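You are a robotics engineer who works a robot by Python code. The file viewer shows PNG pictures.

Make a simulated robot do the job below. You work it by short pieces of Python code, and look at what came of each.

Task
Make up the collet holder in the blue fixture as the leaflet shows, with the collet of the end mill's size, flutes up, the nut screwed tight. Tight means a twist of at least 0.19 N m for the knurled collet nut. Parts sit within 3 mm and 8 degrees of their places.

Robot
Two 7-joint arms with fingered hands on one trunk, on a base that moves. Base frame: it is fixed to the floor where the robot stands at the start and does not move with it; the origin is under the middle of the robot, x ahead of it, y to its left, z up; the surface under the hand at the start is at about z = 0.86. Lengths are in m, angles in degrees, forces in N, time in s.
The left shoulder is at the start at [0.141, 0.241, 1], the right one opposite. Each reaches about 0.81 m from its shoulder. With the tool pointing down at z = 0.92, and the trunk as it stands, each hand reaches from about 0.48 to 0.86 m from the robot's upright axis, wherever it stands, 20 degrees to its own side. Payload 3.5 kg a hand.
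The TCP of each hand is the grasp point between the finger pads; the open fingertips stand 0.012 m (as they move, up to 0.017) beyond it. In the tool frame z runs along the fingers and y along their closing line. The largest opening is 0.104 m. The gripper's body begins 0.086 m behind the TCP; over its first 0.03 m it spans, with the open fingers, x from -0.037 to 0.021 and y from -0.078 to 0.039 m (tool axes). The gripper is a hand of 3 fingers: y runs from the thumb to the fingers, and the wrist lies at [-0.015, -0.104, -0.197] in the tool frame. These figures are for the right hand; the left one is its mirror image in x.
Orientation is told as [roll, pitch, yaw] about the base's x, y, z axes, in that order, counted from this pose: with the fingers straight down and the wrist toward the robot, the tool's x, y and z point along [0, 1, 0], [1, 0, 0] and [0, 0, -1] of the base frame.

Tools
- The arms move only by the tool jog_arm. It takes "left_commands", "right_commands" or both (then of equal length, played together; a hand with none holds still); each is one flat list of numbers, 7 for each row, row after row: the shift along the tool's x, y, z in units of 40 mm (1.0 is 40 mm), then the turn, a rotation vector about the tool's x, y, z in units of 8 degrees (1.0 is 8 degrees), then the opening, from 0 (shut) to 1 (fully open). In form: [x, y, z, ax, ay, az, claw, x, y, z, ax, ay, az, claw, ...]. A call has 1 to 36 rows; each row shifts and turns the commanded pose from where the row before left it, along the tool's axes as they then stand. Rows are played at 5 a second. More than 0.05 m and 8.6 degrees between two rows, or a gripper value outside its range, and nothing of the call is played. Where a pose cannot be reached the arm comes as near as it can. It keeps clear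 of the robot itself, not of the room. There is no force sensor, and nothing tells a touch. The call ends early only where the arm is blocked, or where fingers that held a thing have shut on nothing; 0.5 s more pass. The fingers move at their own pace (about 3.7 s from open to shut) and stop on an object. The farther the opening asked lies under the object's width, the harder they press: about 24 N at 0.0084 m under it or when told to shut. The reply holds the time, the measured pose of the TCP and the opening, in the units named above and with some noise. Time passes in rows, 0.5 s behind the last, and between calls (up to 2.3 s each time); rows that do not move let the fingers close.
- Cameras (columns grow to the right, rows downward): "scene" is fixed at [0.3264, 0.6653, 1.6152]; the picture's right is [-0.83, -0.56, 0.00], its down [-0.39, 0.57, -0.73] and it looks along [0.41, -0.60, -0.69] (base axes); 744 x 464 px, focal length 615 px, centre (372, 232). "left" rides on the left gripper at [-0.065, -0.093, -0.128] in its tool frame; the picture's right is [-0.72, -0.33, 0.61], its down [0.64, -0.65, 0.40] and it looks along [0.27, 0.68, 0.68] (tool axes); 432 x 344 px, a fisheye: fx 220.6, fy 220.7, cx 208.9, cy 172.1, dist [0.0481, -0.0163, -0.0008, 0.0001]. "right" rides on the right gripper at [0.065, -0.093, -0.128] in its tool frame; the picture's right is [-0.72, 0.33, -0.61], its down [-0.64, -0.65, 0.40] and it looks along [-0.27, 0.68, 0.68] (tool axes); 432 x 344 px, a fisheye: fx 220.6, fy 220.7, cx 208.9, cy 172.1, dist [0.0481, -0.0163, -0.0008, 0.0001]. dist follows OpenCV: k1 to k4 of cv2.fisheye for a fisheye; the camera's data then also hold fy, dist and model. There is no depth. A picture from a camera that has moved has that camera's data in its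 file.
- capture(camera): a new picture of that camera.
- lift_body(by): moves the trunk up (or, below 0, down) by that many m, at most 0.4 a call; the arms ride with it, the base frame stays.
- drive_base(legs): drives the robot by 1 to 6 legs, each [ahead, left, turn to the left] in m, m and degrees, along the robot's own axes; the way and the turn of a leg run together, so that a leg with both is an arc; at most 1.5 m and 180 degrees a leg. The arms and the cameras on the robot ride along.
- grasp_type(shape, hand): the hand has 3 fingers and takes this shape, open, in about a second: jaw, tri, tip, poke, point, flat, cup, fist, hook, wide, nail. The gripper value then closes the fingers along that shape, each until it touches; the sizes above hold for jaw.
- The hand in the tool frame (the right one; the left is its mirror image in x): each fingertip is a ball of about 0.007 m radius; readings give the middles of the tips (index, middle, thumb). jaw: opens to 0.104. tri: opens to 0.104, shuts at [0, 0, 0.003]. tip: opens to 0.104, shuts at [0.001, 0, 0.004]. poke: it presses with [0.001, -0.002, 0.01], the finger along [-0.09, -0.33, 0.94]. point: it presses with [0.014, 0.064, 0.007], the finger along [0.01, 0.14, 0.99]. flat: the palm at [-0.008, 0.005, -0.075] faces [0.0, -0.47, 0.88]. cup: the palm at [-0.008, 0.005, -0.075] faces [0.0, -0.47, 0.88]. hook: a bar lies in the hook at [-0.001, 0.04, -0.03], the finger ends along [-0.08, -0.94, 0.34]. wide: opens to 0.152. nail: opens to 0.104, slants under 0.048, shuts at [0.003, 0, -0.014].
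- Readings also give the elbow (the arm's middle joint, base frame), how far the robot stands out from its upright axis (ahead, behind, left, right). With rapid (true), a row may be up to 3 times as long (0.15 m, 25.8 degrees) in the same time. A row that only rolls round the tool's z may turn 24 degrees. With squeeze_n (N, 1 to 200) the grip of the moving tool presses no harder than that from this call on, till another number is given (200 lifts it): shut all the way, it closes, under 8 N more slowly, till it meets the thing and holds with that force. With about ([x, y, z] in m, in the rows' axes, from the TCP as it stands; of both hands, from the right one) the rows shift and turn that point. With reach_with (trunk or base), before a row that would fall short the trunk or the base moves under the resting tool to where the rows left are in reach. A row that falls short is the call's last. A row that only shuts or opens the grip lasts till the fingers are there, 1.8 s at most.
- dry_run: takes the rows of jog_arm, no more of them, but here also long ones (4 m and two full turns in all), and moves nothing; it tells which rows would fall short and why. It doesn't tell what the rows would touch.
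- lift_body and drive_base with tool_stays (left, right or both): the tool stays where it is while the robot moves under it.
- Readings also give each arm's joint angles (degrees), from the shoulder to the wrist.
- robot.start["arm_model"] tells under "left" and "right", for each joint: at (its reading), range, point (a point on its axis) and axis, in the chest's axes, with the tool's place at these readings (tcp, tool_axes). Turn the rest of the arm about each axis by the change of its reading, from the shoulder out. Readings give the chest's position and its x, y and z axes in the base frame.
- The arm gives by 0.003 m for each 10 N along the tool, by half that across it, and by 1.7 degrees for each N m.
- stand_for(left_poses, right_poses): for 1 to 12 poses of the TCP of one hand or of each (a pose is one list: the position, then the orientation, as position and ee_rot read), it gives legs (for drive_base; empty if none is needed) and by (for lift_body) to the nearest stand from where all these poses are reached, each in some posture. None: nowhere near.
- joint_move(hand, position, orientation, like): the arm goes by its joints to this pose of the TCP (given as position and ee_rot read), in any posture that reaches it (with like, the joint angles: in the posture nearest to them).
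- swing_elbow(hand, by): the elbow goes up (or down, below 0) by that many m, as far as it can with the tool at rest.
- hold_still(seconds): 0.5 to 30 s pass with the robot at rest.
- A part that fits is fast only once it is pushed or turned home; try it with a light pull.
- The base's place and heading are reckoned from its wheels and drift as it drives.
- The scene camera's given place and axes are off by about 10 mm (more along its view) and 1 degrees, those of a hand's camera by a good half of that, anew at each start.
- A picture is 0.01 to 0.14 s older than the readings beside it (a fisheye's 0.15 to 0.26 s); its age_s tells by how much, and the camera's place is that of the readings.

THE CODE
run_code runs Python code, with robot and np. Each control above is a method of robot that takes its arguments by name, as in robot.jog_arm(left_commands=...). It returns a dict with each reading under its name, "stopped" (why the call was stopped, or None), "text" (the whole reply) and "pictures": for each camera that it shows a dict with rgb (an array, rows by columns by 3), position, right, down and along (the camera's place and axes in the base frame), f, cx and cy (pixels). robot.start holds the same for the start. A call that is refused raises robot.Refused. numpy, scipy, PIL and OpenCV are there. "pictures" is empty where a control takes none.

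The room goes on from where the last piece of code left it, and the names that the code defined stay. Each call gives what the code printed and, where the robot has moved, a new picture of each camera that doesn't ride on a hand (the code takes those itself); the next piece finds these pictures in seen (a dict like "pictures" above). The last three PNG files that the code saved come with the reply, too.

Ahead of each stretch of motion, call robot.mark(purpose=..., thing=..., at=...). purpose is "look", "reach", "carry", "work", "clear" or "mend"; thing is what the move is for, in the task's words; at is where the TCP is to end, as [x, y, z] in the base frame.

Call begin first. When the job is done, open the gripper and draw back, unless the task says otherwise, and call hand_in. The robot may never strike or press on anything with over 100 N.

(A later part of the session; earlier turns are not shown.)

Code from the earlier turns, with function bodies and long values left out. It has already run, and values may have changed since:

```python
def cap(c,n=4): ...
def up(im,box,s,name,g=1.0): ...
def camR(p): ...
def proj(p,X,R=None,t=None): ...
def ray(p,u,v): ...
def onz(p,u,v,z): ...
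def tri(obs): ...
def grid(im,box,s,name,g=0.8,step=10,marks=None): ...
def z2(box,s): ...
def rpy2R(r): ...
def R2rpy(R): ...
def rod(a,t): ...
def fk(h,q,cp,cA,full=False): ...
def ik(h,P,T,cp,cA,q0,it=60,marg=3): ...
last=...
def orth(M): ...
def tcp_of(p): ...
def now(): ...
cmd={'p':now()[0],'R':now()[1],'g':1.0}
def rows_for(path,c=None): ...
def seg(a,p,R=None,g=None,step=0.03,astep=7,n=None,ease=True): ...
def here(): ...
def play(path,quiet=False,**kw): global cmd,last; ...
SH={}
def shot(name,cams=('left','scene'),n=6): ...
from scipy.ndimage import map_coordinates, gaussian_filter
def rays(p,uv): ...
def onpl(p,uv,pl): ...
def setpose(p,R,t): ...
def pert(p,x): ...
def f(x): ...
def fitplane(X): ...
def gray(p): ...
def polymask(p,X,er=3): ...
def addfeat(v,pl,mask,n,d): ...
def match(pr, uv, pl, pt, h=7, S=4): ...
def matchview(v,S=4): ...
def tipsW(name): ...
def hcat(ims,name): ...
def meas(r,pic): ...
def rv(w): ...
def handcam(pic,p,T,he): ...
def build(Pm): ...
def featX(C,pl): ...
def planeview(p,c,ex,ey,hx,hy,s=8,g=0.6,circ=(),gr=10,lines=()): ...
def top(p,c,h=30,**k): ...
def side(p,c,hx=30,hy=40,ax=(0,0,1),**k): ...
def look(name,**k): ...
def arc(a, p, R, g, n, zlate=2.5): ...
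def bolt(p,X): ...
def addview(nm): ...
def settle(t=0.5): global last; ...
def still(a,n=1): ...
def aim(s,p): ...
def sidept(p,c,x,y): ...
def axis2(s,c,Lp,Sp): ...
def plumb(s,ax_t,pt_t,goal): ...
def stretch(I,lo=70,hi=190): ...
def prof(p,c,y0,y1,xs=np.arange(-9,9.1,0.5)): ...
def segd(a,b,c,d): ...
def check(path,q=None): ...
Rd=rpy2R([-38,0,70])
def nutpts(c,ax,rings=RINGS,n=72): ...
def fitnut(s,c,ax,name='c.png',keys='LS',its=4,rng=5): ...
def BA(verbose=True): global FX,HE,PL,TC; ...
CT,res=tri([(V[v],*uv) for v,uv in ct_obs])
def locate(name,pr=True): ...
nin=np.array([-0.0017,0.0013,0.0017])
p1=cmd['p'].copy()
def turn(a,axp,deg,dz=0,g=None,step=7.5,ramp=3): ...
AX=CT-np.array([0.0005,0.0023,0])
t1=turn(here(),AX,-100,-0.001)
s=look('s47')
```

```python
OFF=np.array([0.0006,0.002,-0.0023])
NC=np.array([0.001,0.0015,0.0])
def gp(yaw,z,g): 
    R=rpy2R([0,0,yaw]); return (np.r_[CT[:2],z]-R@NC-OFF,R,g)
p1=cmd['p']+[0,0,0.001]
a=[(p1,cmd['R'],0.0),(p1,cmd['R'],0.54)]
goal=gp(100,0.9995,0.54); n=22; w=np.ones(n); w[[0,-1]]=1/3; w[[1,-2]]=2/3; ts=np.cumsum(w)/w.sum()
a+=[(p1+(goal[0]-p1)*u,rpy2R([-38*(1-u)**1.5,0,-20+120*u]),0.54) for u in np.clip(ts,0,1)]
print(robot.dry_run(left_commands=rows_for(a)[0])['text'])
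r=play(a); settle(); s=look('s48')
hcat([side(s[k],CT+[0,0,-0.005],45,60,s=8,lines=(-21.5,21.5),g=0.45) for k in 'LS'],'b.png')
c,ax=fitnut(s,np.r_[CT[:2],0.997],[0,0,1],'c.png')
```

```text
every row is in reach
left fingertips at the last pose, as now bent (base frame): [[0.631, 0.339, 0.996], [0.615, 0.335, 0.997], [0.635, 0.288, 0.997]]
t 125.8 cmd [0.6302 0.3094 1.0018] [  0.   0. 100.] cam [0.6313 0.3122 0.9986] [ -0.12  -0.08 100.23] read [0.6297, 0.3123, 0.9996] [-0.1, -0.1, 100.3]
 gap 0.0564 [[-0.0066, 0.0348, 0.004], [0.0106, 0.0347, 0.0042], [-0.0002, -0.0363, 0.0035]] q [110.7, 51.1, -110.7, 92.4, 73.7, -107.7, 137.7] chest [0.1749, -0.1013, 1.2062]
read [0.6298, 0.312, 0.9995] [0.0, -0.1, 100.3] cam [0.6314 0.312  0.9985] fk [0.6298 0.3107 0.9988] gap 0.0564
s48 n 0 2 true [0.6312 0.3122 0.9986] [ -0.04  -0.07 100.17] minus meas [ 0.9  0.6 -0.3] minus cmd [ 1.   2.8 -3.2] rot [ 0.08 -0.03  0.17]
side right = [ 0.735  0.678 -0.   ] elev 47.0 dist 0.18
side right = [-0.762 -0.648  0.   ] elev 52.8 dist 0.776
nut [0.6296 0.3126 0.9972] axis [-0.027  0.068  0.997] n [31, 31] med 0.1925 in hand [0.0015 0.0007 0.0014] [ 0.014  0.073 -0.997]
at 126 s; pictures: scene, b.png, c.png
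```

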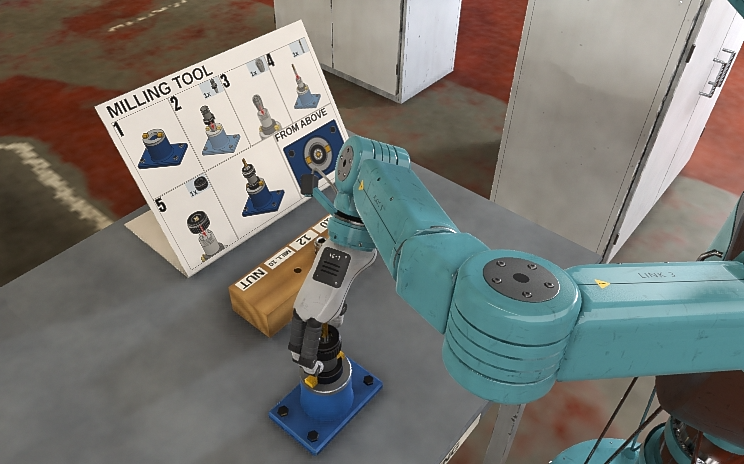

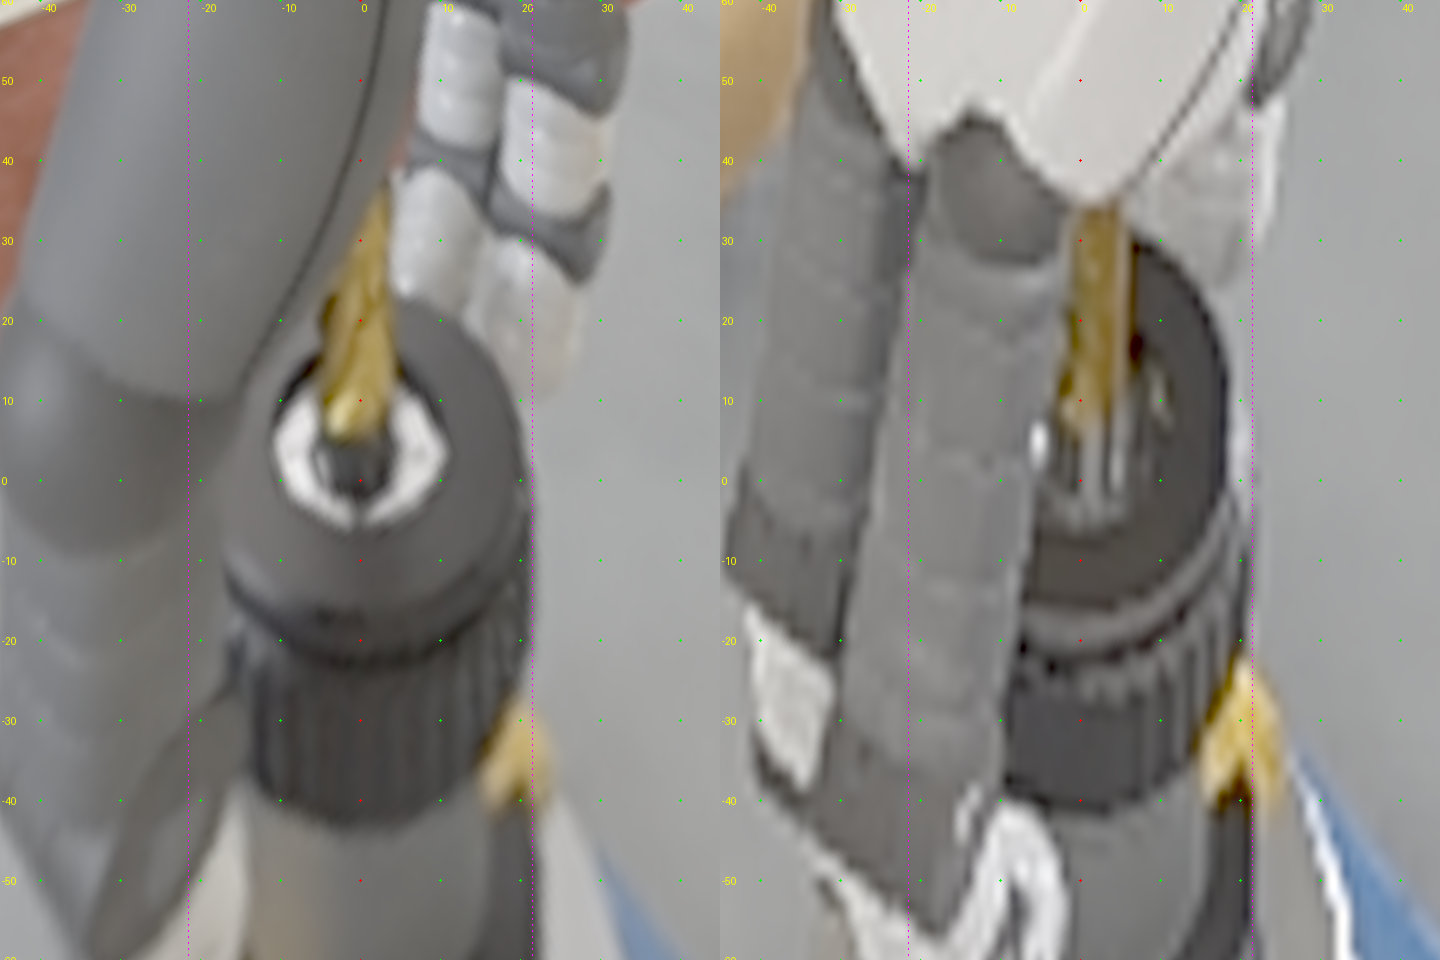

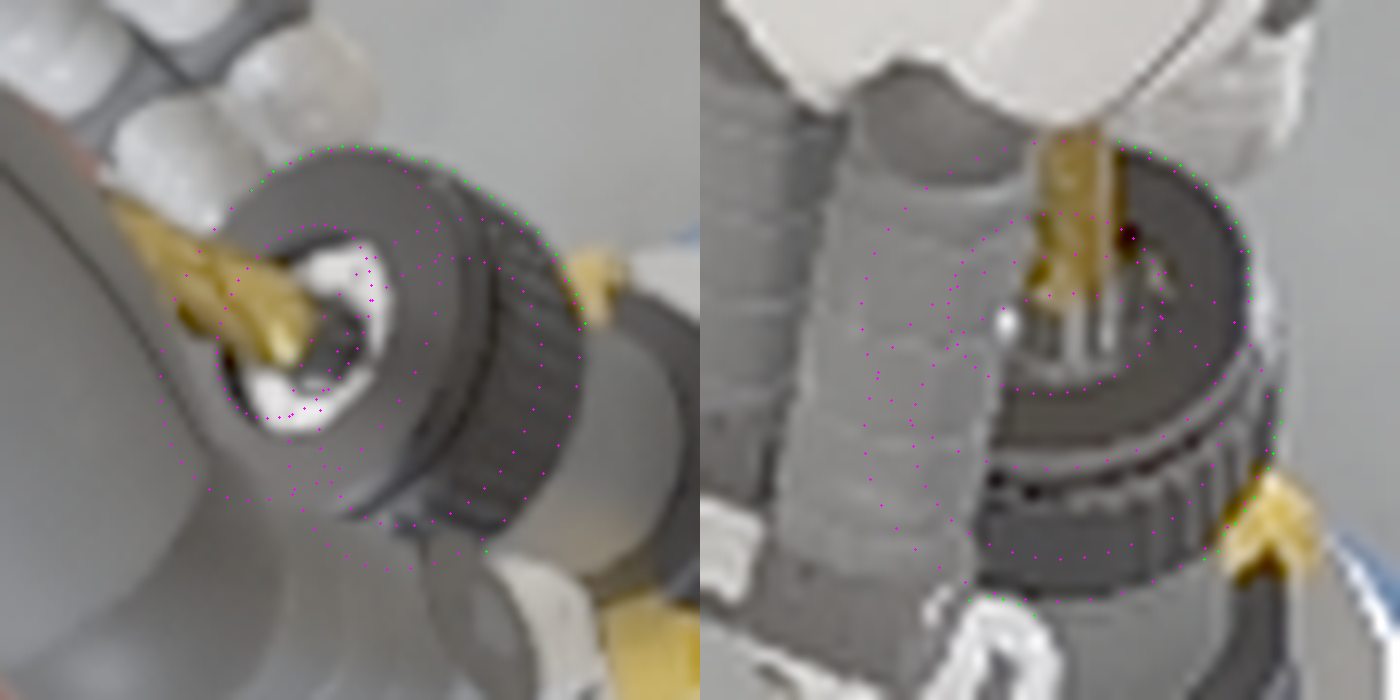

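```python
OFF=np.array([0.0008,0.0021,-0.0026])
def stroke(y0,y1,z0,g,pitch=0.0015,step=8.0,ramp=2,z1=None):
    n=max(1,int(np.ceil(abs(y1-y0)/step+ramp-1))); w=np.ones(n)
    for i in range(min(ramp-1,n//2)): w[i]=w[-1-i]=(i+1)/ramp
    z1=z0+pitch*(y1-y0)/360 if z1 is None else z1
    return [gp(y0+(y1-y0)*u,z0+(z1-z0)*u,g) for u in np.cumsum(w)/w.sum()],z1
def twist():
    t=np.array(last['left_fingertips']); return round(((t[0,0]+t[1,0])/2-0.0025-t[2,0])*1000,1)
robot.mark(purpose='work',thing='collet nut',at=[0.629,0.313,0.999])
z=0.9995
r=play([gp(100,z,0.47),gp(100,z,0.0)],squeeze_n=20); print('twist',twist()); s=look('s49')
pth,z=stroke(100,0,z,0.0); r=play(pth); print('twist',twist()); s=look('s50')
hcat([up(SH[k]['left']['rgb'],(160,140,270,270),6,None,0.45) for k in('s49','s50')],'a.png')
hcat([side(s[k],CT+[0,0,-0.005],45,60,s=8,lines=(-21.5,21.5),g=0.45) for k in 'LS'],'b.png')
```

```text
t 128.3 cmd [0.63   0.3093 1.0021] [  0.   0. 100.] cam [0.6315 0.312  0.9986] [ -0.13  -0.07 100.11] read [0.63, 0.312, 0.9995] [-0.1, -0.1, 100.1]
 gap 0.0362 [[-0.0063, 0.0242, 0.0035], [0.0111, 0.0251, 0.0027], [-0.0006, -0.0257, 0.0029]] q [110.7, 51.0, -110.7, 92.4, 73.6, -107.7, 137.6] chest [0.1751, -0.1013, 1.2062]
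twist 0.5
s49 n 0 2 true [0.6313 0.3118 0.9985] [ -0.11  -0.1  100.08] minus meas [ 0.8  0.2 -0.5] minus cmd [ 1.3  2.6 -3.6] rot [ 0.11 -0.09  0.08]
t 131.4 cmd [0.6272 0.3096 1.0017] [0. 0. 0.] cam [0.6292 0.3107 0.9999] [ 0.12 -0.18  0.13] read [0.6278, 0.3119, 0.9997] [0.2, -0.3, 0.1]
 gap 0.0342 [[-0.0064, 0.0253, 0.0036], [0.0111, 0.0245, 0.0041], [0.0001, -0.0243, 0.0034]] q [115.3, 81.6, -111.6, 111.0, 69.6, -54.0, 36.7] chest [0.1753, -0.1007, 1.2086]
twist -0.2
s50 n 0 1 true [0.6306 0.3125 1.0003] [ 0.19 -0.27  0.11] minus meas [2.3 1.3 0.3] minus cmd [ 3.4  2.9 -1.4] rot [ 0.19 -0.27  0.11]
side right = [ 0.54  -0.842  0.   ] elev 47.7 dist 0.18
side right = [-0.762 -0.648  0.   ] elev 52.8 dist 0.776
at 131 s; pictures: scene, a.png, b.png
```

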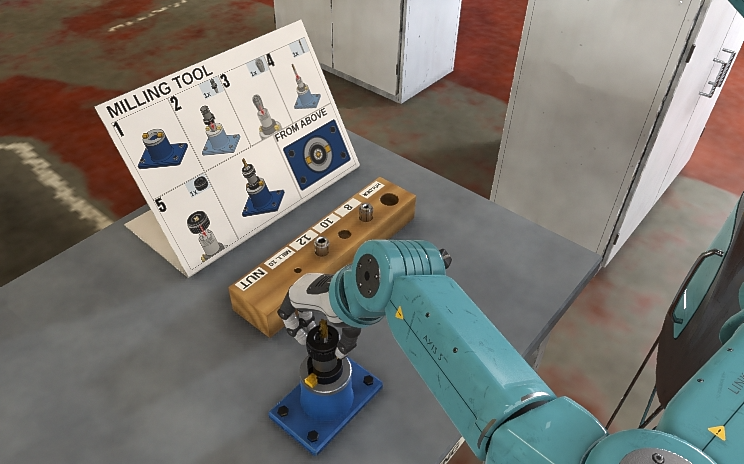

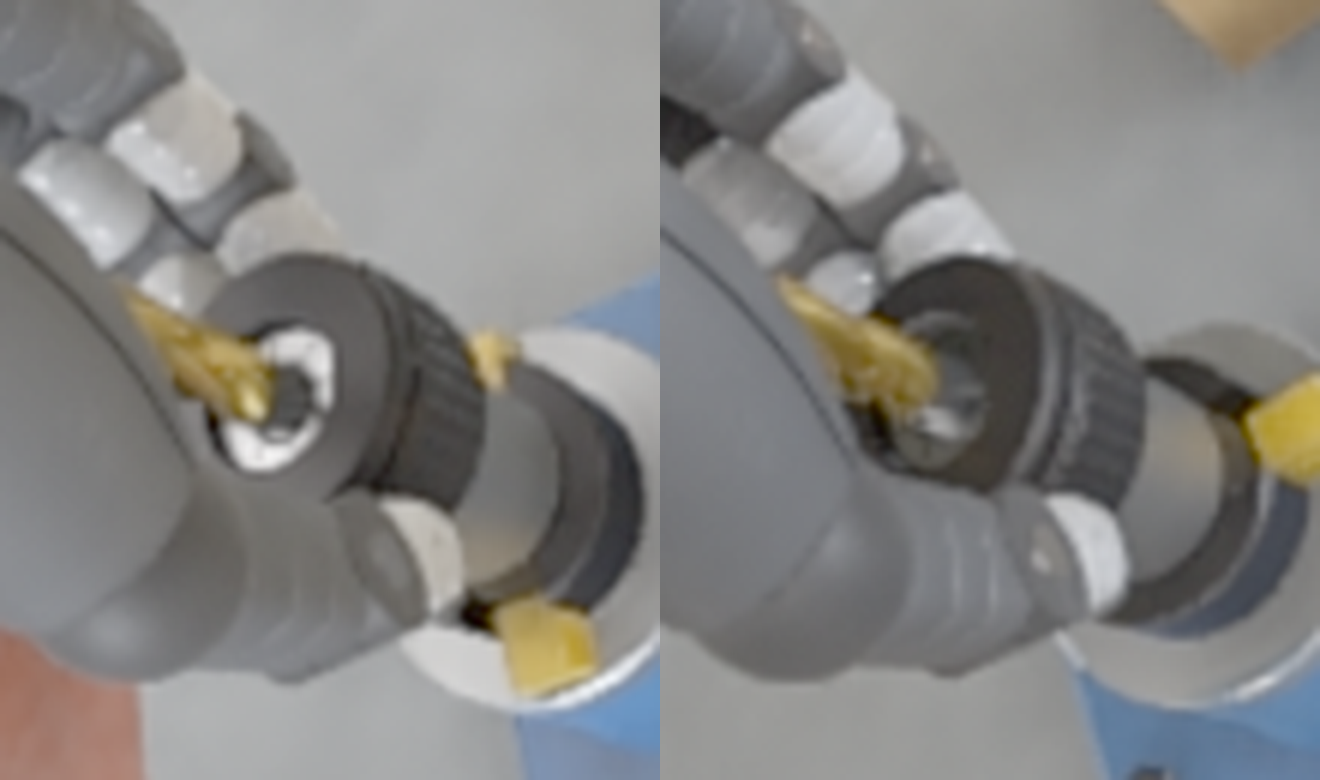

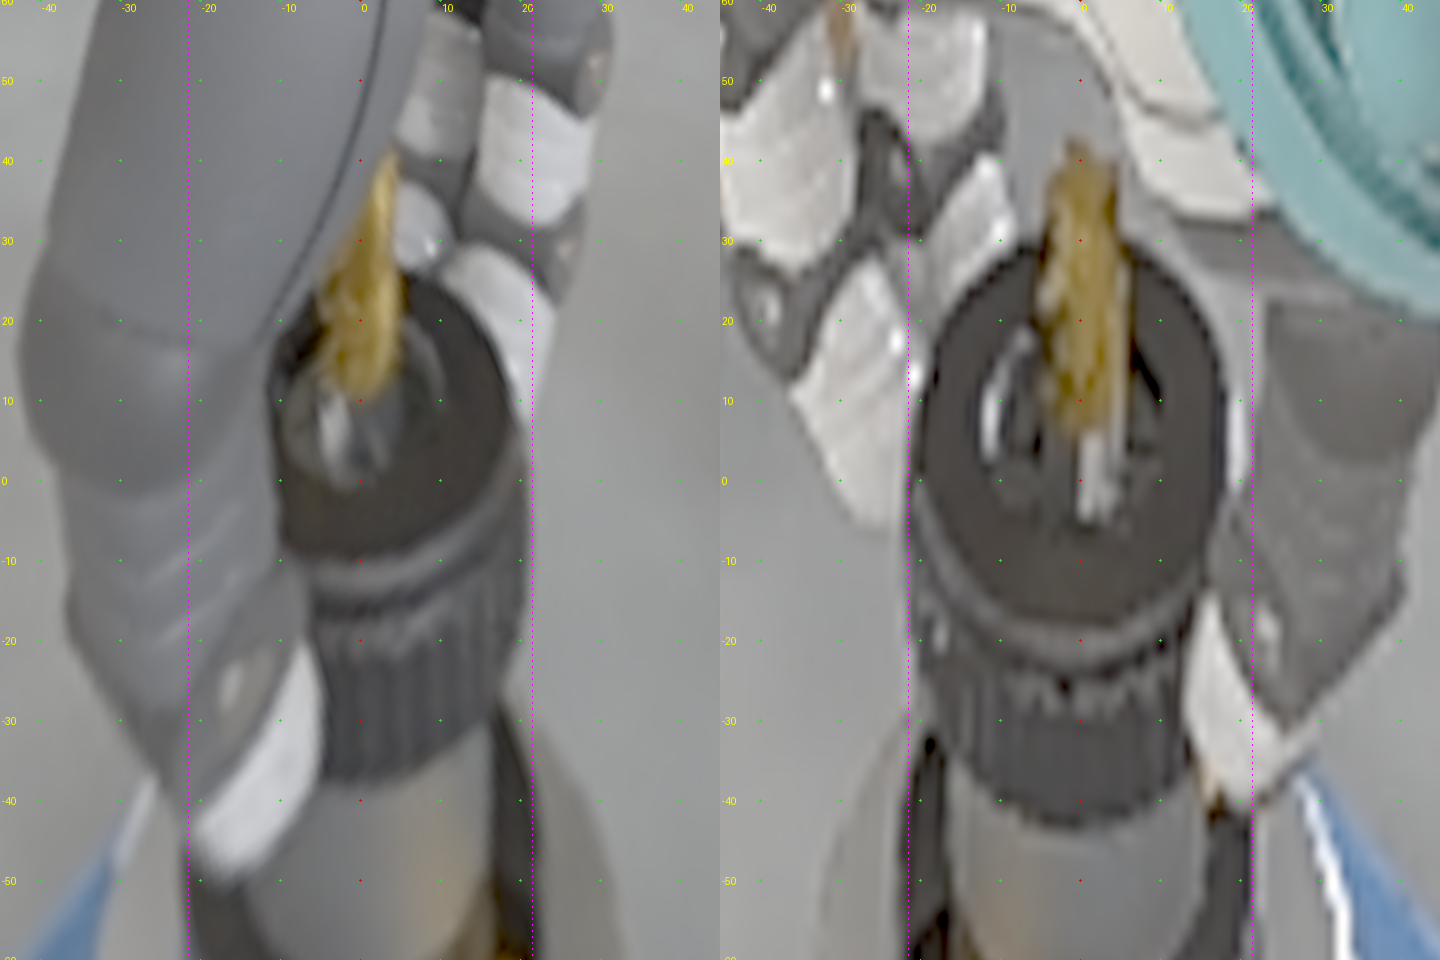

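```python
def regrip(y0,y1,z):
    a=[gp(y0,z,0.56)]; pm=np.r_[CT[:2],z]-OFF
    ys=np.linspace(y0+7,y1-7,int(np.ceil((y1-y0-14)/15))+1)
    a+=[(pm,rpy2R([0,0,y]),0.56) for y in ys]+[gp(y1,z,0.56),gp(y1,z,0.54),gp(y1,z,0.50),gp(y1,z,0.0)]
    return a
pth,z=stroke(0,-110,z,0.0); r=play(pth); print('twist',twist()); s=look('s51')
if twist()<2.5 and not r['stopped']:
    r=play(regrip(-110,100,z)); print('twist',twist()); s=look('s52')
    if not r['stopped']:
        pth,z=stroke(100,0,z,0.0); r=play(pth); print('twist',twist()); s=look('s53')
hcat([up(SH[k]['left']['rgb'],(160,140,270,270),5,None,0.45) for k in('s51','s52','s53') if k in SH],'a.png')
hcat([side(s[k],CT+[0,0,-0.005],45,60,s=8,lines=(-21.5,21.5),g=0.45) for k in 'LS'],'b.png')
```

```text
t 134.9 cmd [0.6283 0.3123 1.0012] [   0.    0. -110.] cam [0.6276 0.3136 1.0002] [   0.17   -0.22 -110.12] read [0.6267, 0.3141, 0.9997] [0.3, -0.1, -110.1]
 gap 0.0341 [[-0.0064, 0.0253, 0.0036], [0.0111, 0.0245, 0.0041], [0.0001, -0.0243, 0.0034]] q [102.4, 52.0, -104.1, 48.9, 133.1, -99.6, -112.8] chest [0.1748, -0.1006, 1.2089]
twist -0.2
s51 n 1 2 true [0.6276 0.3143 0.9993] [   0.22   -0.14 -110.08] minus meas [ 0.2  0.4 -0.4] minus cmd [-0.7  2.  -1.9] rot [-0.21 -0.15 -0.08]
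t 141.6 cmd [0.63   0.3093 1.0012] [  0.   0. 100.] cam [0.632  0.3115 0.9991] [-0.18  0.18 99.97] read [0.6288, 0.3113, 1.0015] [-0.1, 0.1, 99.9]
 gap 0.0375 [[-0.0058, 0.0262, 0.004], [0.0113, 0.026, 0.0033], [-0.0002, -0.0241, 0.0014]] q [111.8, 50.6, -112.5, 92.3, 74.6, -106.6, 137.9] chest [0.175, -0.1004, 1.209]
twist 0.4
s52 n 0 2 true [0.6312 0.311  0.9998] [-0.15  0.14 99.96] minus meas [ 0.7 -0.2 -0.9] minus cmd [ 1.2  1.7 -1.4] rot [-0.12 -0.17 -0.04]
t 145.3 cmd [0.6272 0.3096 1.0008] [0. 0. 0.] cam [0.6284 0.3099 0.9998] [ 0.01 -0.21  0.01] read [0.6281, 0.3108, 0.999] [0.2, -0.2, 0.1]
 gap 0.0365 [[-0.0073, 0.0256, 0.0039], [0.0109, 0.0252, 0.0038], [0.0001, -0.0248, 0.0038]] q [117.5, 81.4, -114.3, 110.9, 69.9, -53.5, 36.7] chest [0.175, -0.0998, 1.2085]
twist -0.8
s53 n 33 2 true [0.6279 0.3112 0.9999] [ 0.12 -0.26  0.05] minus meas [-0.1  0.3  0.5] minus cmd [ 0.7  1.6 -0.9] rot [ 0.12 -0.26  0.05]
side right = [ 0.535 -0.845  0.   ] elev 46.9 dist 0.181
side right = [-0.762 -0.648  0.   ] elev 52.8 dist 0.776
at 145 s; pictures: scene, a.png, b.png
```

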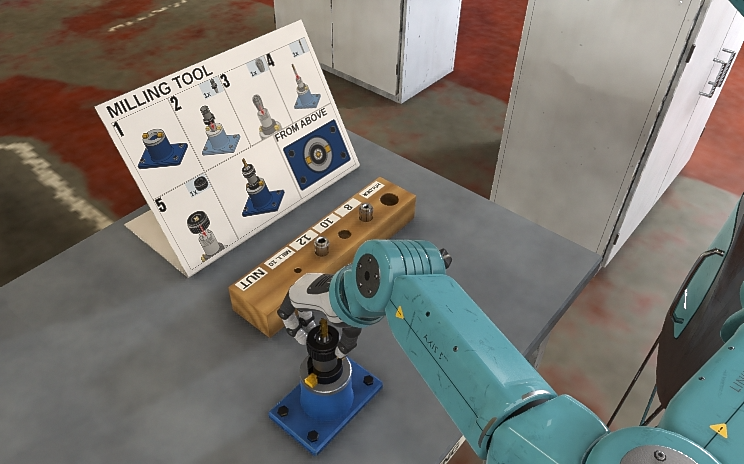

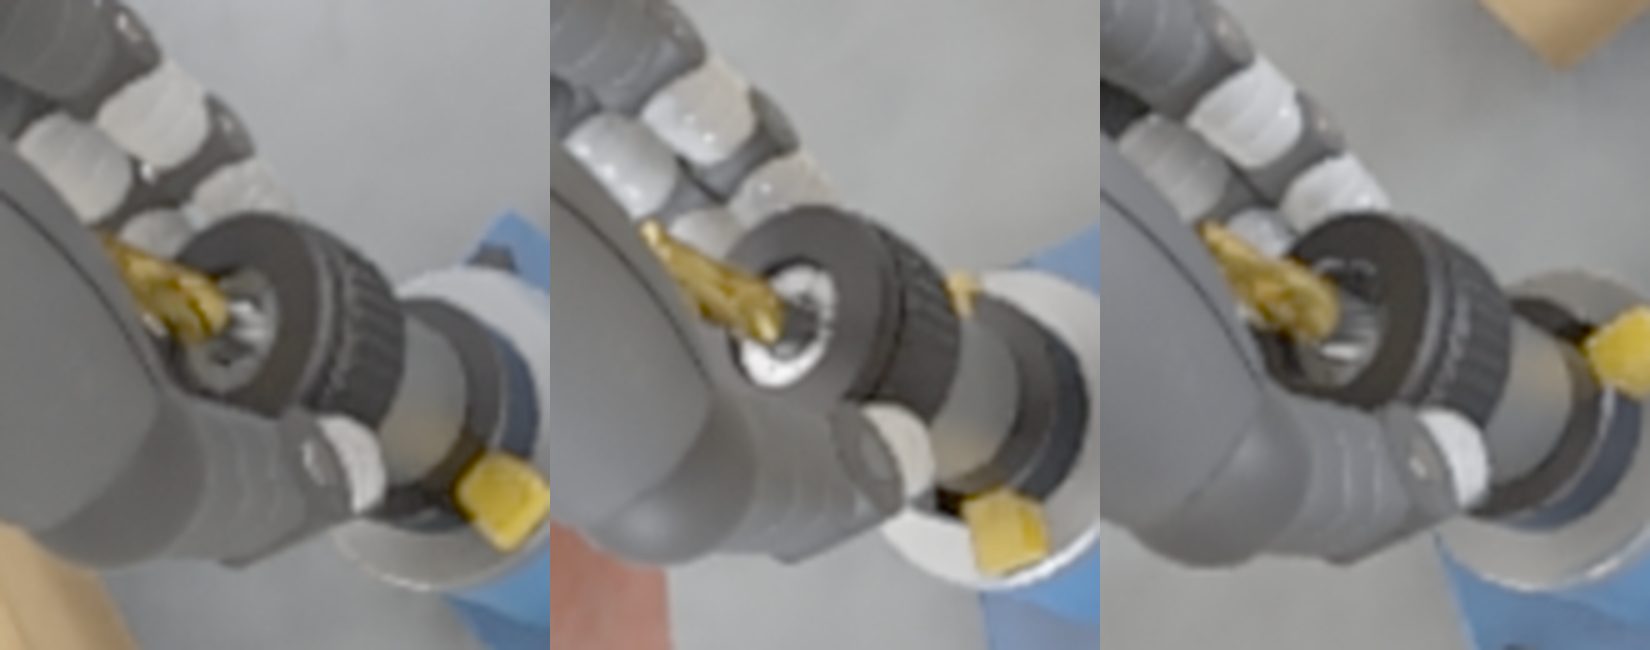

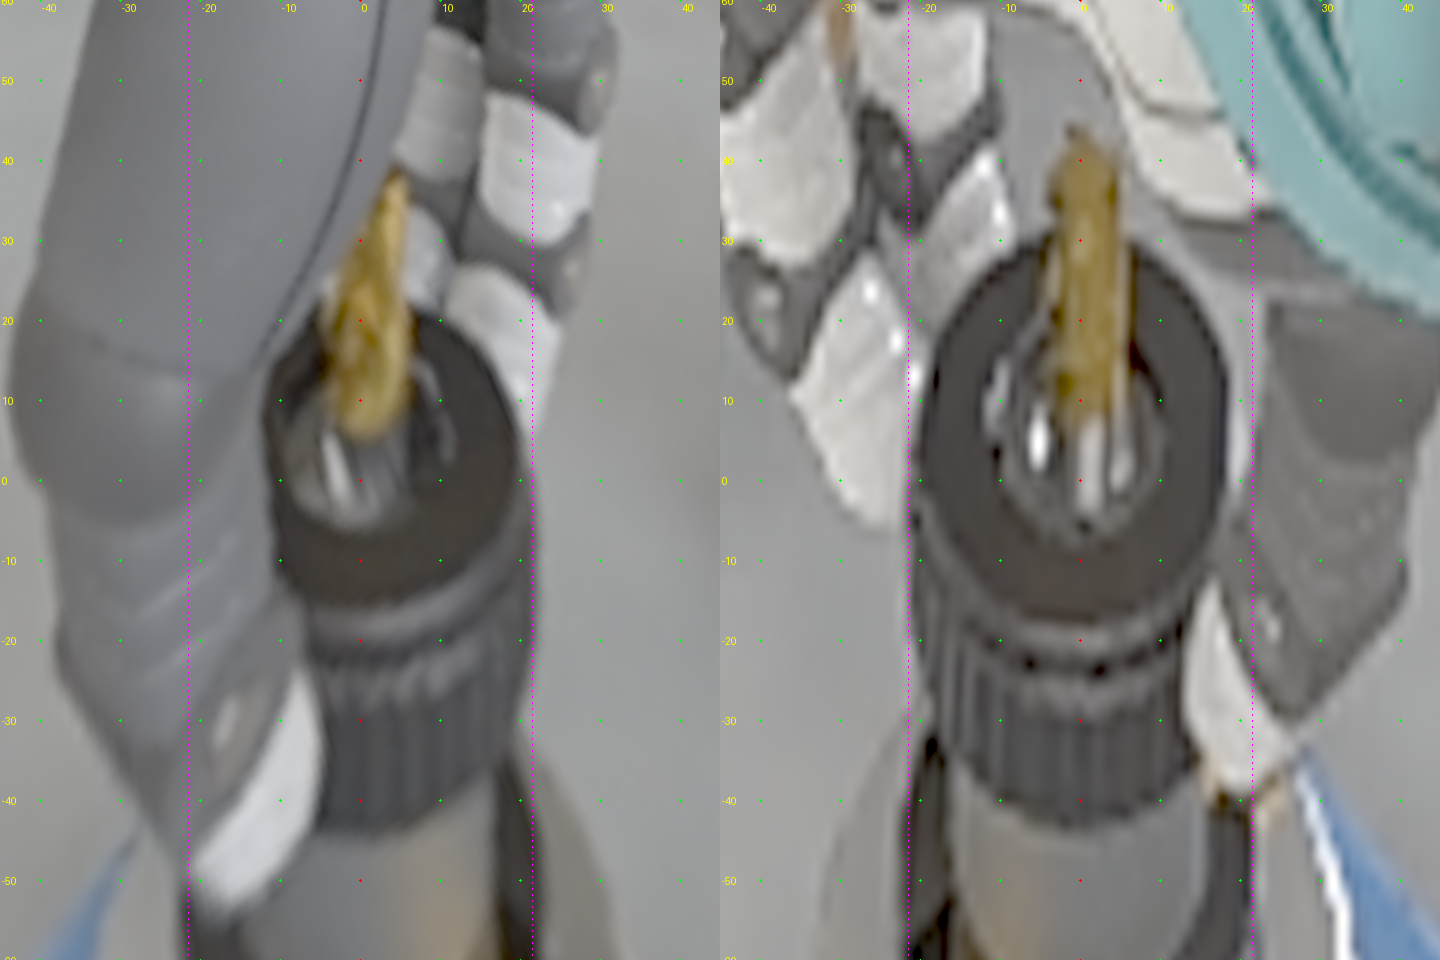

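```python
settle(); s=look('s54',n=12)
def edge_y(p,x0,x1,y0,y1):
    ys=np.arange(y0,y1,0.1); X=np.array([[sidept(p,CT,x,y) for y in ys] for x in np.linspace(x0,x1,9)]); uv=proj(p,X.reshape(-1,3))
    v=map_coordinates(p['rgb'].mean(2),[uv[:,1],uv[:,0]],order=3).reshape(9,-1); out=[]
    for w in v:
        w=(w-w[:10].mean())/(w[-10:].mean()-w[:10].mean()); out.append(ys[np.argmax(w>0.5)])
    return round(np.mean(out),2)
def hts(k):
    p=SH[k]['S']; print(k,'farL',edge_y(p,-12,-7,12,30),'farR',edge_y(p,8,12,12,30),'bottom',edge_y(p,-5,5,-56,-41),'bottomR',edge_y(p,2,9,-56,-40),'flange',edge_y(p,-4,4,-112,-96),'z true',SH[k]['p'][2].round(4))
for k in ['s45','s46','s47','s48','s49','s50','s51','s52','s53','s54']: hts(k)
hcat([side(SH[k]['S'],CT+[0,0,-0.03],27,80,s=6,lines=(-21.5,21.5),g=0.45) for k in ['s48','s49','s50','s52','s54']],'b.png')
```

```text
read [0.628, 0.3109, 0.9987] [0.2, -0.3, 0.1] cam [0.6282 0.3101 0.9996] fk [0.628  0.312  0.9993] gap 0.0365
s54 n 33 2 true [0.6278 0.3113 0.9993] [ 0.11 -0.29  0.08] minus meas [-0.2  0.3  0.1] minus cmd [ 0.6  1.7 -1.5] rot [ 0.11 -0.29  0.09]
s45 farL 26.94 farR 26.68 bottom -48.91 bottomR -49.8 flange -101.32 z true 1.0001
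s46 farL 25.03 farR 24.84 bottom -47.13 bottomR -52.82 flange -101.11 z true 0.9977
s47 farL 24.6 farR 20.32 bottom -46.82 bottomR -44.92 flange -104.28 z true 0.9973
s48 farL 16.06 farR 24.57 bottom -48.36 bottomR -46.49 flange -100.51 z true 0.9986
s49 farL 15.0 farR 24.36 bottom -48.72 bottomR -47.49 flange -100.51 z true 0.9985
s50 farL 23.89 farR 22.54 bottom -48.88 bottomR -47.84 flange -100.81 z true 1.0003
s51 farL 16.21 farR 18.99 bottom -47.63 bottomR -46.34 flange -101.08 z true 0.9993
s52 farL 18.13 farR 22.87 bottom -47.82 bottomR -48.3 flange -101.12 z true 0.9998
s53 farL 23.66 farR 22.71 bottom -48.72 bottomR -47.71 flange -100.54 z true 0.9999
s54 farL 23.52 farR 22.91 bottom -48.63 bottomR -47.67 flange -100.54 z true 0.9993
side right = [-0.762 -0.648  0.   ] elev 53.9 dist 0.796
side right = [-0.762 -0.648  0.   ] elev 53.9 dist 0.796
side right = [-0.762 -0.648  0.   ] elev 53.9 dist 0.796
side right = [-0.762 -0.648  0.   ] elev 53.9 dist 0.796
side right = [-0.762 -0.648  0.   ] elev 53.9 dist 0.796
at 146 s; pictures: scene, b.png
```

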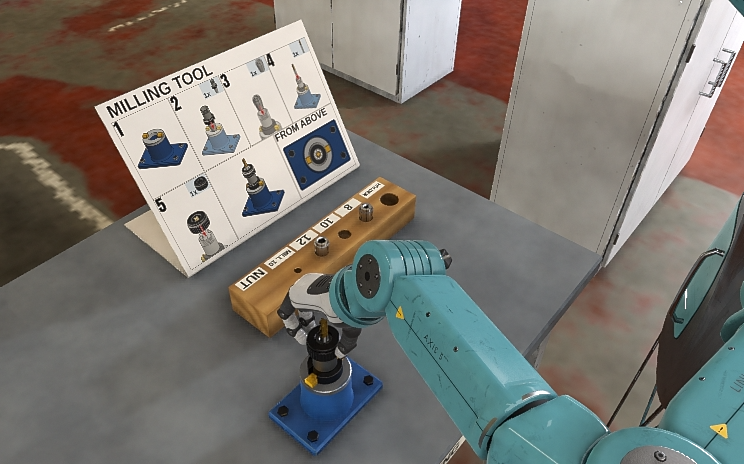

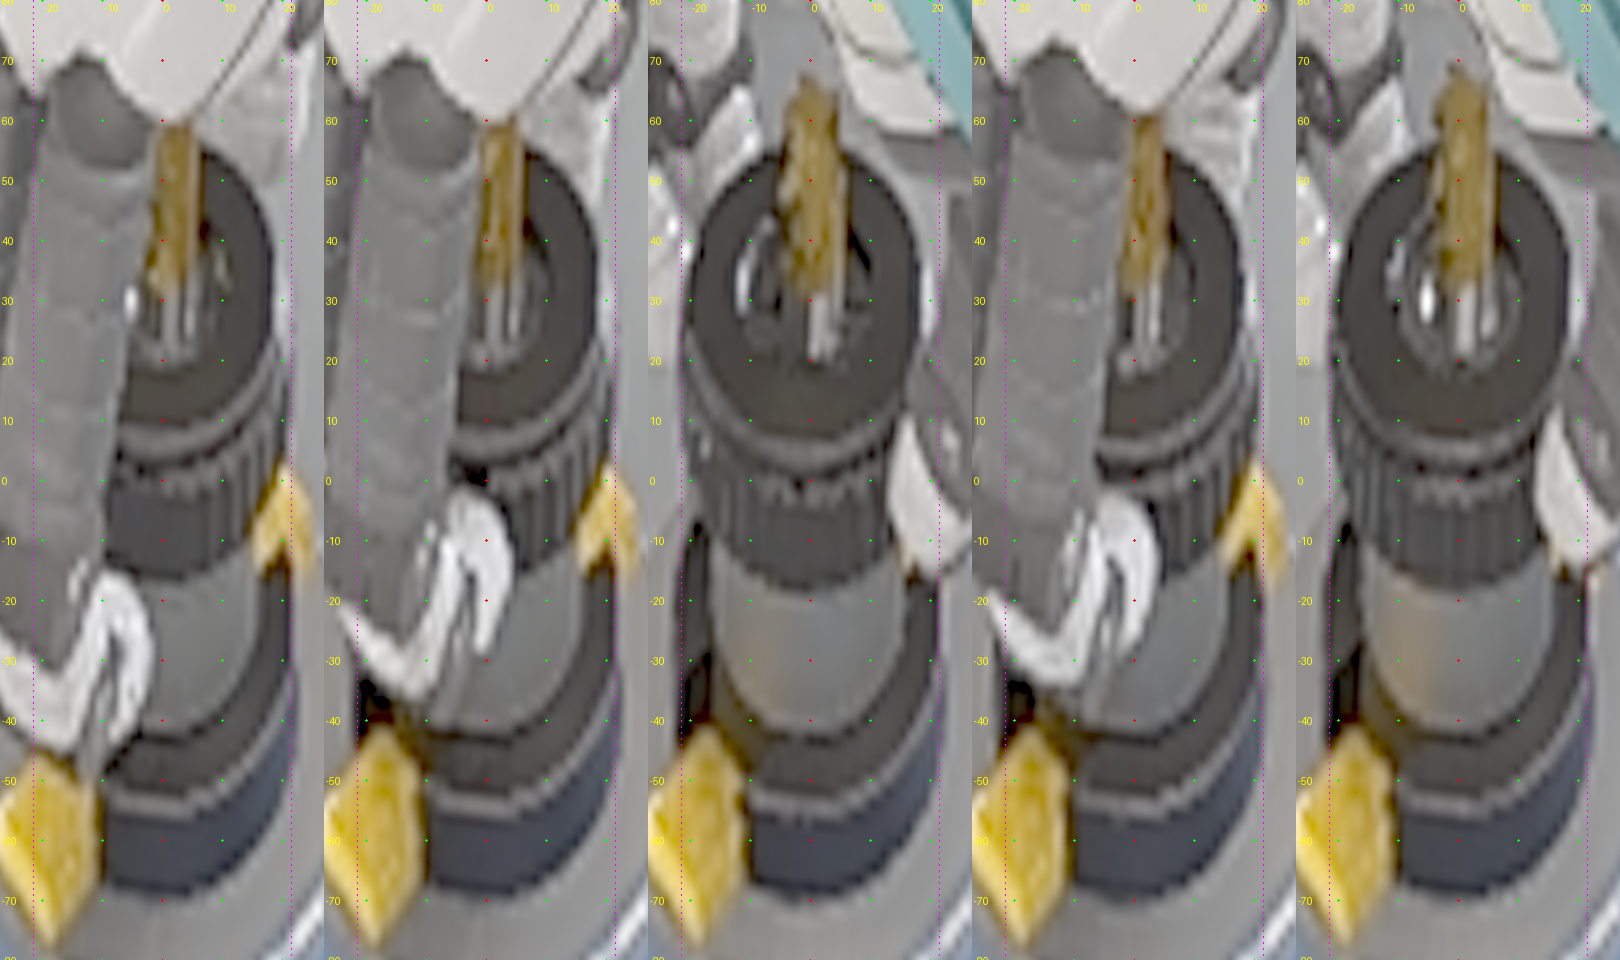

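```python
def go(y0,y1,nm,**k):
    global z,s
    pth,z=stroke(y0,y1,z,0.0,**k); r=play(pth); print('twist',twist(),'yaw lag',round(last['left_ee_rot'][2]-y1,2)); s=look(nm); hts(nm); return twist()<2.5 and not r['stopped']
ks=['s55']
if go(0,-110,'s55'):
    r=play(regrip(-110,100,z)); print('twist',twist()); s=look('s56'); hts('s56'); ks+=['s56']
    if not r['stopped']: go(100,0,'s57'); ks+=['s57']
hcat([up(SH[k]['left']['rgb'],(160,140,270,270),5,None,0.45) for k in ks],'a.png')
hcat([side(SH[k]['S'],CT+[0,0,-0.03],27,80,s=6,lines=(-21.5,21.5),g=0.45) for k in ['s52','s54']+ks],'b.png')
```

```text
t 149.3 cmd [0.6283 0.3123 1.0004] [   0.    0. -110.] cam [0.6294 0.3136 0.9993] [   0.01   -0.07 -109.7 ] read [0.6291, 0.3132, 0.9987] [0.0, -0.1, -109.7]
 gap 0.0365 [[-0.0065, 0.0258, 0.004], [0.0109, 0.0252, 0.0038], [0.0006, -0.0247, 0.003]] q [104.6, 51.7, -108.7, 49.0, 135.9, -98.5, -113.3] chest [0.1749, -0.1, 1.2085]
twist -0.9 yaw lag 0.3
s55 n 19 2 true [0.6292 0.3141 0.9994] [   0.06   -0.12 -109.15] minus meas [ 0.2  0.4 -0. ] minus cmd [ 0.9  1.8 -1. ] rot [-0.13 -0.02  0.85]
s55 farL 13.86 farR 15.11 bottom -49.08 bottomR -48.19 flange -100.69 z true 0.9994
t 156.2 cmd [0.63   0.3093 1.0004] [  0.   0. 100.] cam [0.6313 0.3123 0.998 ] [-0.32 -0.02 99.94] read [0.6298, 0.3114, 1.0004] [-0.1, -0.2, 99.9]
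 gap 0.0343 [[-0.0058, 0.0248, 0.0035], [0.0128, 0.0238, 0.0037], [0.0006, -0.0247, 0.003]] q [113.4, 50.1, -115.4, 92.5, 75.6, -105.2, 138.4] chest [0.1752, -0.0997, 1.2082]
twist 0.4
s56 n 0 2 true [0.6309 0.3118 0.9984] [-0.19 -0.13 99.9 ] minus meas [ 0.4 -0.2 -0.5] minus cmd [ 0.9  2.5 -1.9] rot [ 0.16 -0.16 -0.1 ]
s56 farL 18.14 farR 22.96 bottom -49.29 bottomR -49.73 flange -100.2 z true 0.9984
t 159.4 cmd [0.6272 0.3096 0.9999] [0. 0. 0.] cam [0.6281 0.3131 0.9995] [ 0.07 -0.24  0.01] read [0.6281, 0.3109, 0.9996] [0.2, -0.3, -0.1]
 gap 0.0329 [[-0.0078, 0.0254, 0.0038], [0.0128, 0.0238, 0.0037], [0.0006, -0.0247, 0.003]] q [117.2, 81.3, -114.4, 110.7, 69.7, -53.0, 36.7] chest [0.174, -0.1008, 1.2105]
twist -0.6 yaw lag -0.1
s57 n 0 2 true [0.6294 0.311  0.9996] [ 0.14 -0.29 -0.04] minus meas [ 1.4 -0.7  0.1] minus cmd [ 2.2  1.4 -0.3] rot [ 0.14 -0.29 -0.04]
s57 farL 22.28 farR 22.57 bottom -49.72 bottomR -49.12 flange -100.28 z true 0.9996
side right = [-0.762 -0.648  0.   ] elev 53.9 dist 0.796
side right = [-0.762 -0.648  0.   ] elev 53.9 dist 0.796
side right = [-0.762 -0.648  0.   ] elev 53.9 dist 0.796
side right = [-0.762 -0.648  0.   ] elev 53.9 dist 0.796
side right = [-0.762 -0.648  0.   ] elev 53.9 dist 0.796
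at 159 s; pictures: scene, a.png, b.png
```

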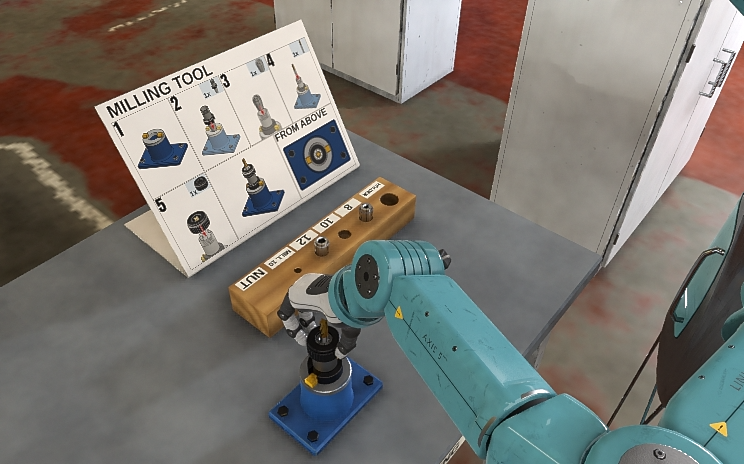

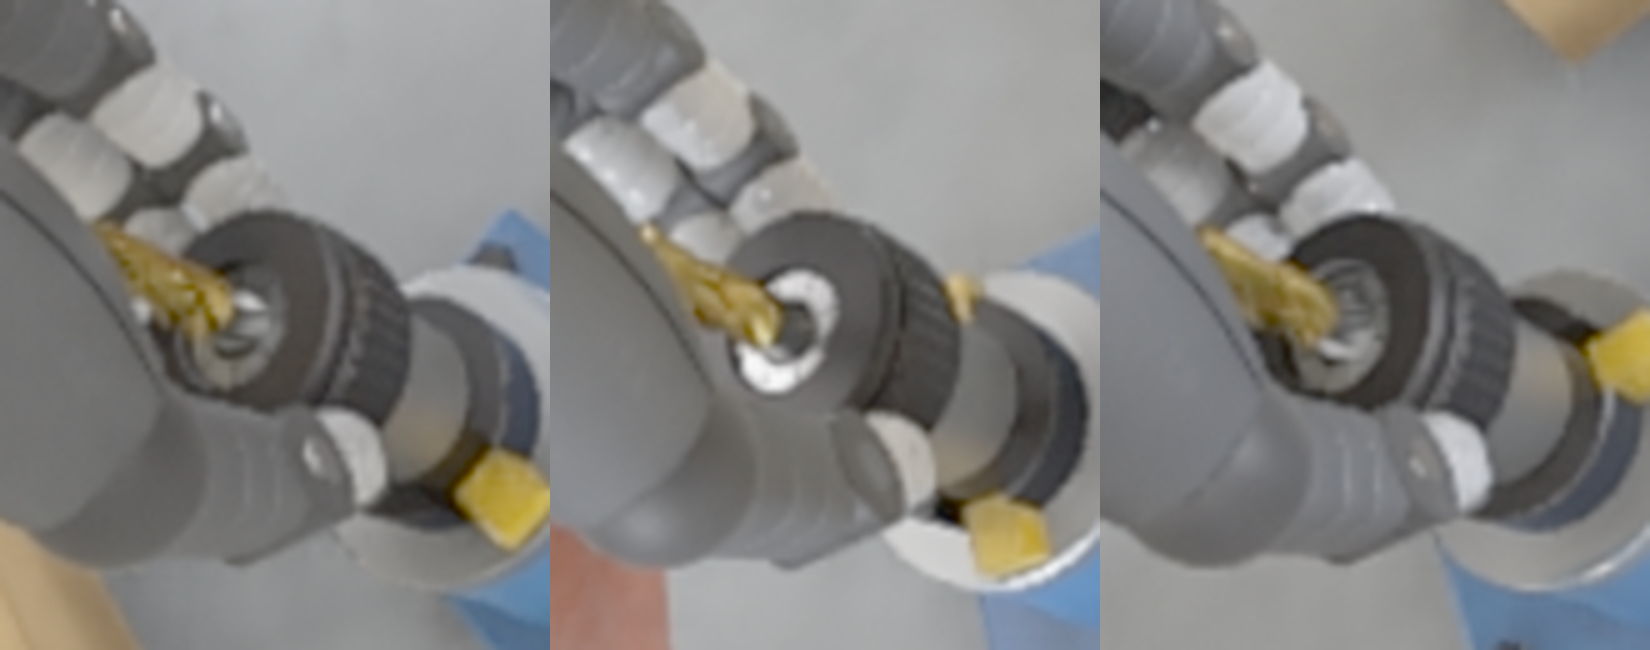

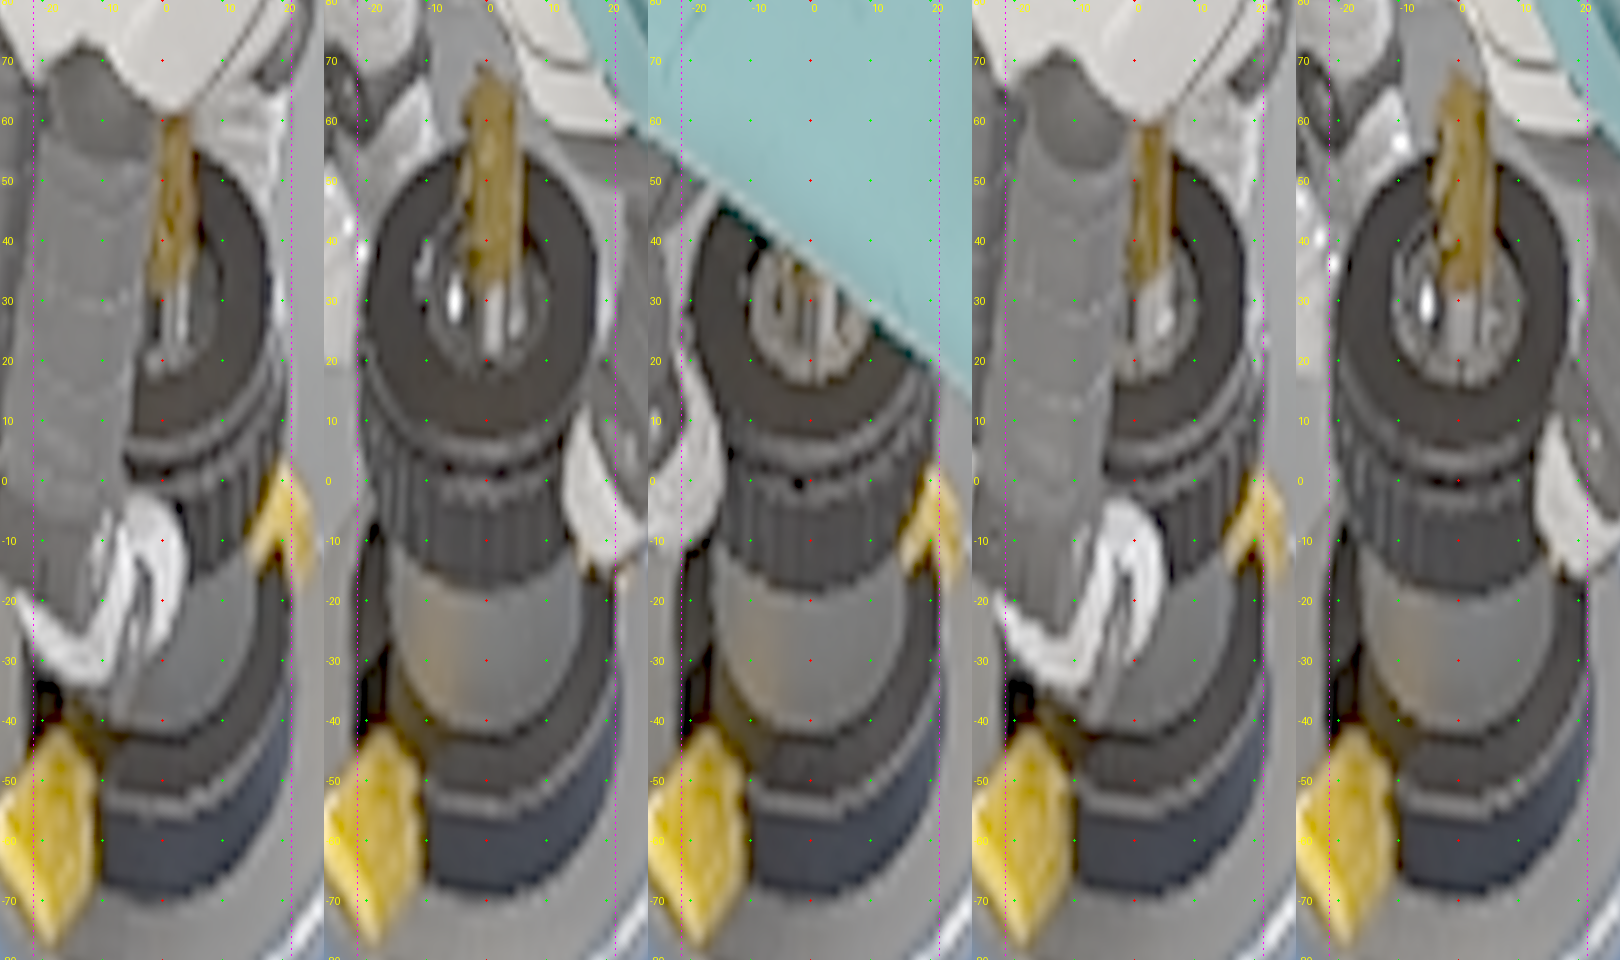

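```python
ks=[]
for y0,y1,nm in((0,-55,'s58'),(-55,-110,'s59')):
    ok=go(y0,y1,nm); ks.append(nm)
    if not ok: break
hcat([up(SH[k]['left']['rgb'],(160,140,270,270),5,None,0.45) for k in ['s57']+ks],'a.png')
```

```text
t 161.8 cmd [0.627  0.3112 0.9997] [  0.   0. -55.] cam [0.6284 0.3122 0.9991] [ -0.06  -0.18 -55.  ] read [0.6286, 0.313, 0.9988] [-0.1, -0.2, -55.1]
 gap 0.0325 [[-0.0078, 0.0254, 0.0038], [0.0116, 0.0245, 0.0043], [0.0006, -0.0248, 0.003]] q [113.7, 74.2, -113.0, 84.4, 125.5, -59.4, -56.2] chest [0.1755, -0.1008, 1.2093]
twist -1.2 yaw lag -0.1
s58 n 38 3 true [0.628  0.3135 0.9988] [  0.    -0.18 -55.04] minus meas [-0.3  0.9 -0.6] minus cmd [ 1.   2.2 -0.9] rot [-0.15 -0.11 -0.04]
s58 farL 20.68 farR 21.91 bottom -48.91 bottomR -50.24 flange -101.41 z true 0.9988
t 163.9 cmd [0.6283 0.3123 0.9995] [   0.    0. -110.] cam [0.6301 0.3136 0.9997] [  -0.25   -0.31 -110.1 ] read [0.6289, 0.3141, 0.9991] [0.0, -0.3, -110.1]
 gap 0.0327 [[-0.0078, 0.0254, 0.0038], [0.0116, 0.0245, 0.0043], [-0.0003, -0.0258, 0.0032]] q [105.4, 50.9, -111.2, 47.9, 137.5, -98.8, -114.4] chest [0.1754, -0.1005, 1.2068]
twist -0.3 yaw lag -0.1
s59 n 4 2 true [0.63   0.3146 0.9987] [  -0.18   -0.28 -109.34] minus meas [ 0.8  0.5 -0.3] minus cmd [ 1.7  2.3 -0.8] rot [-0.2   0.26  0.66]
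s59 farL 17.52 farR 14.98 bottom -50.22 bottomR -48.74 flange -101.22 z true 0.9987
at 164 s; pictures: scene, a.png
```

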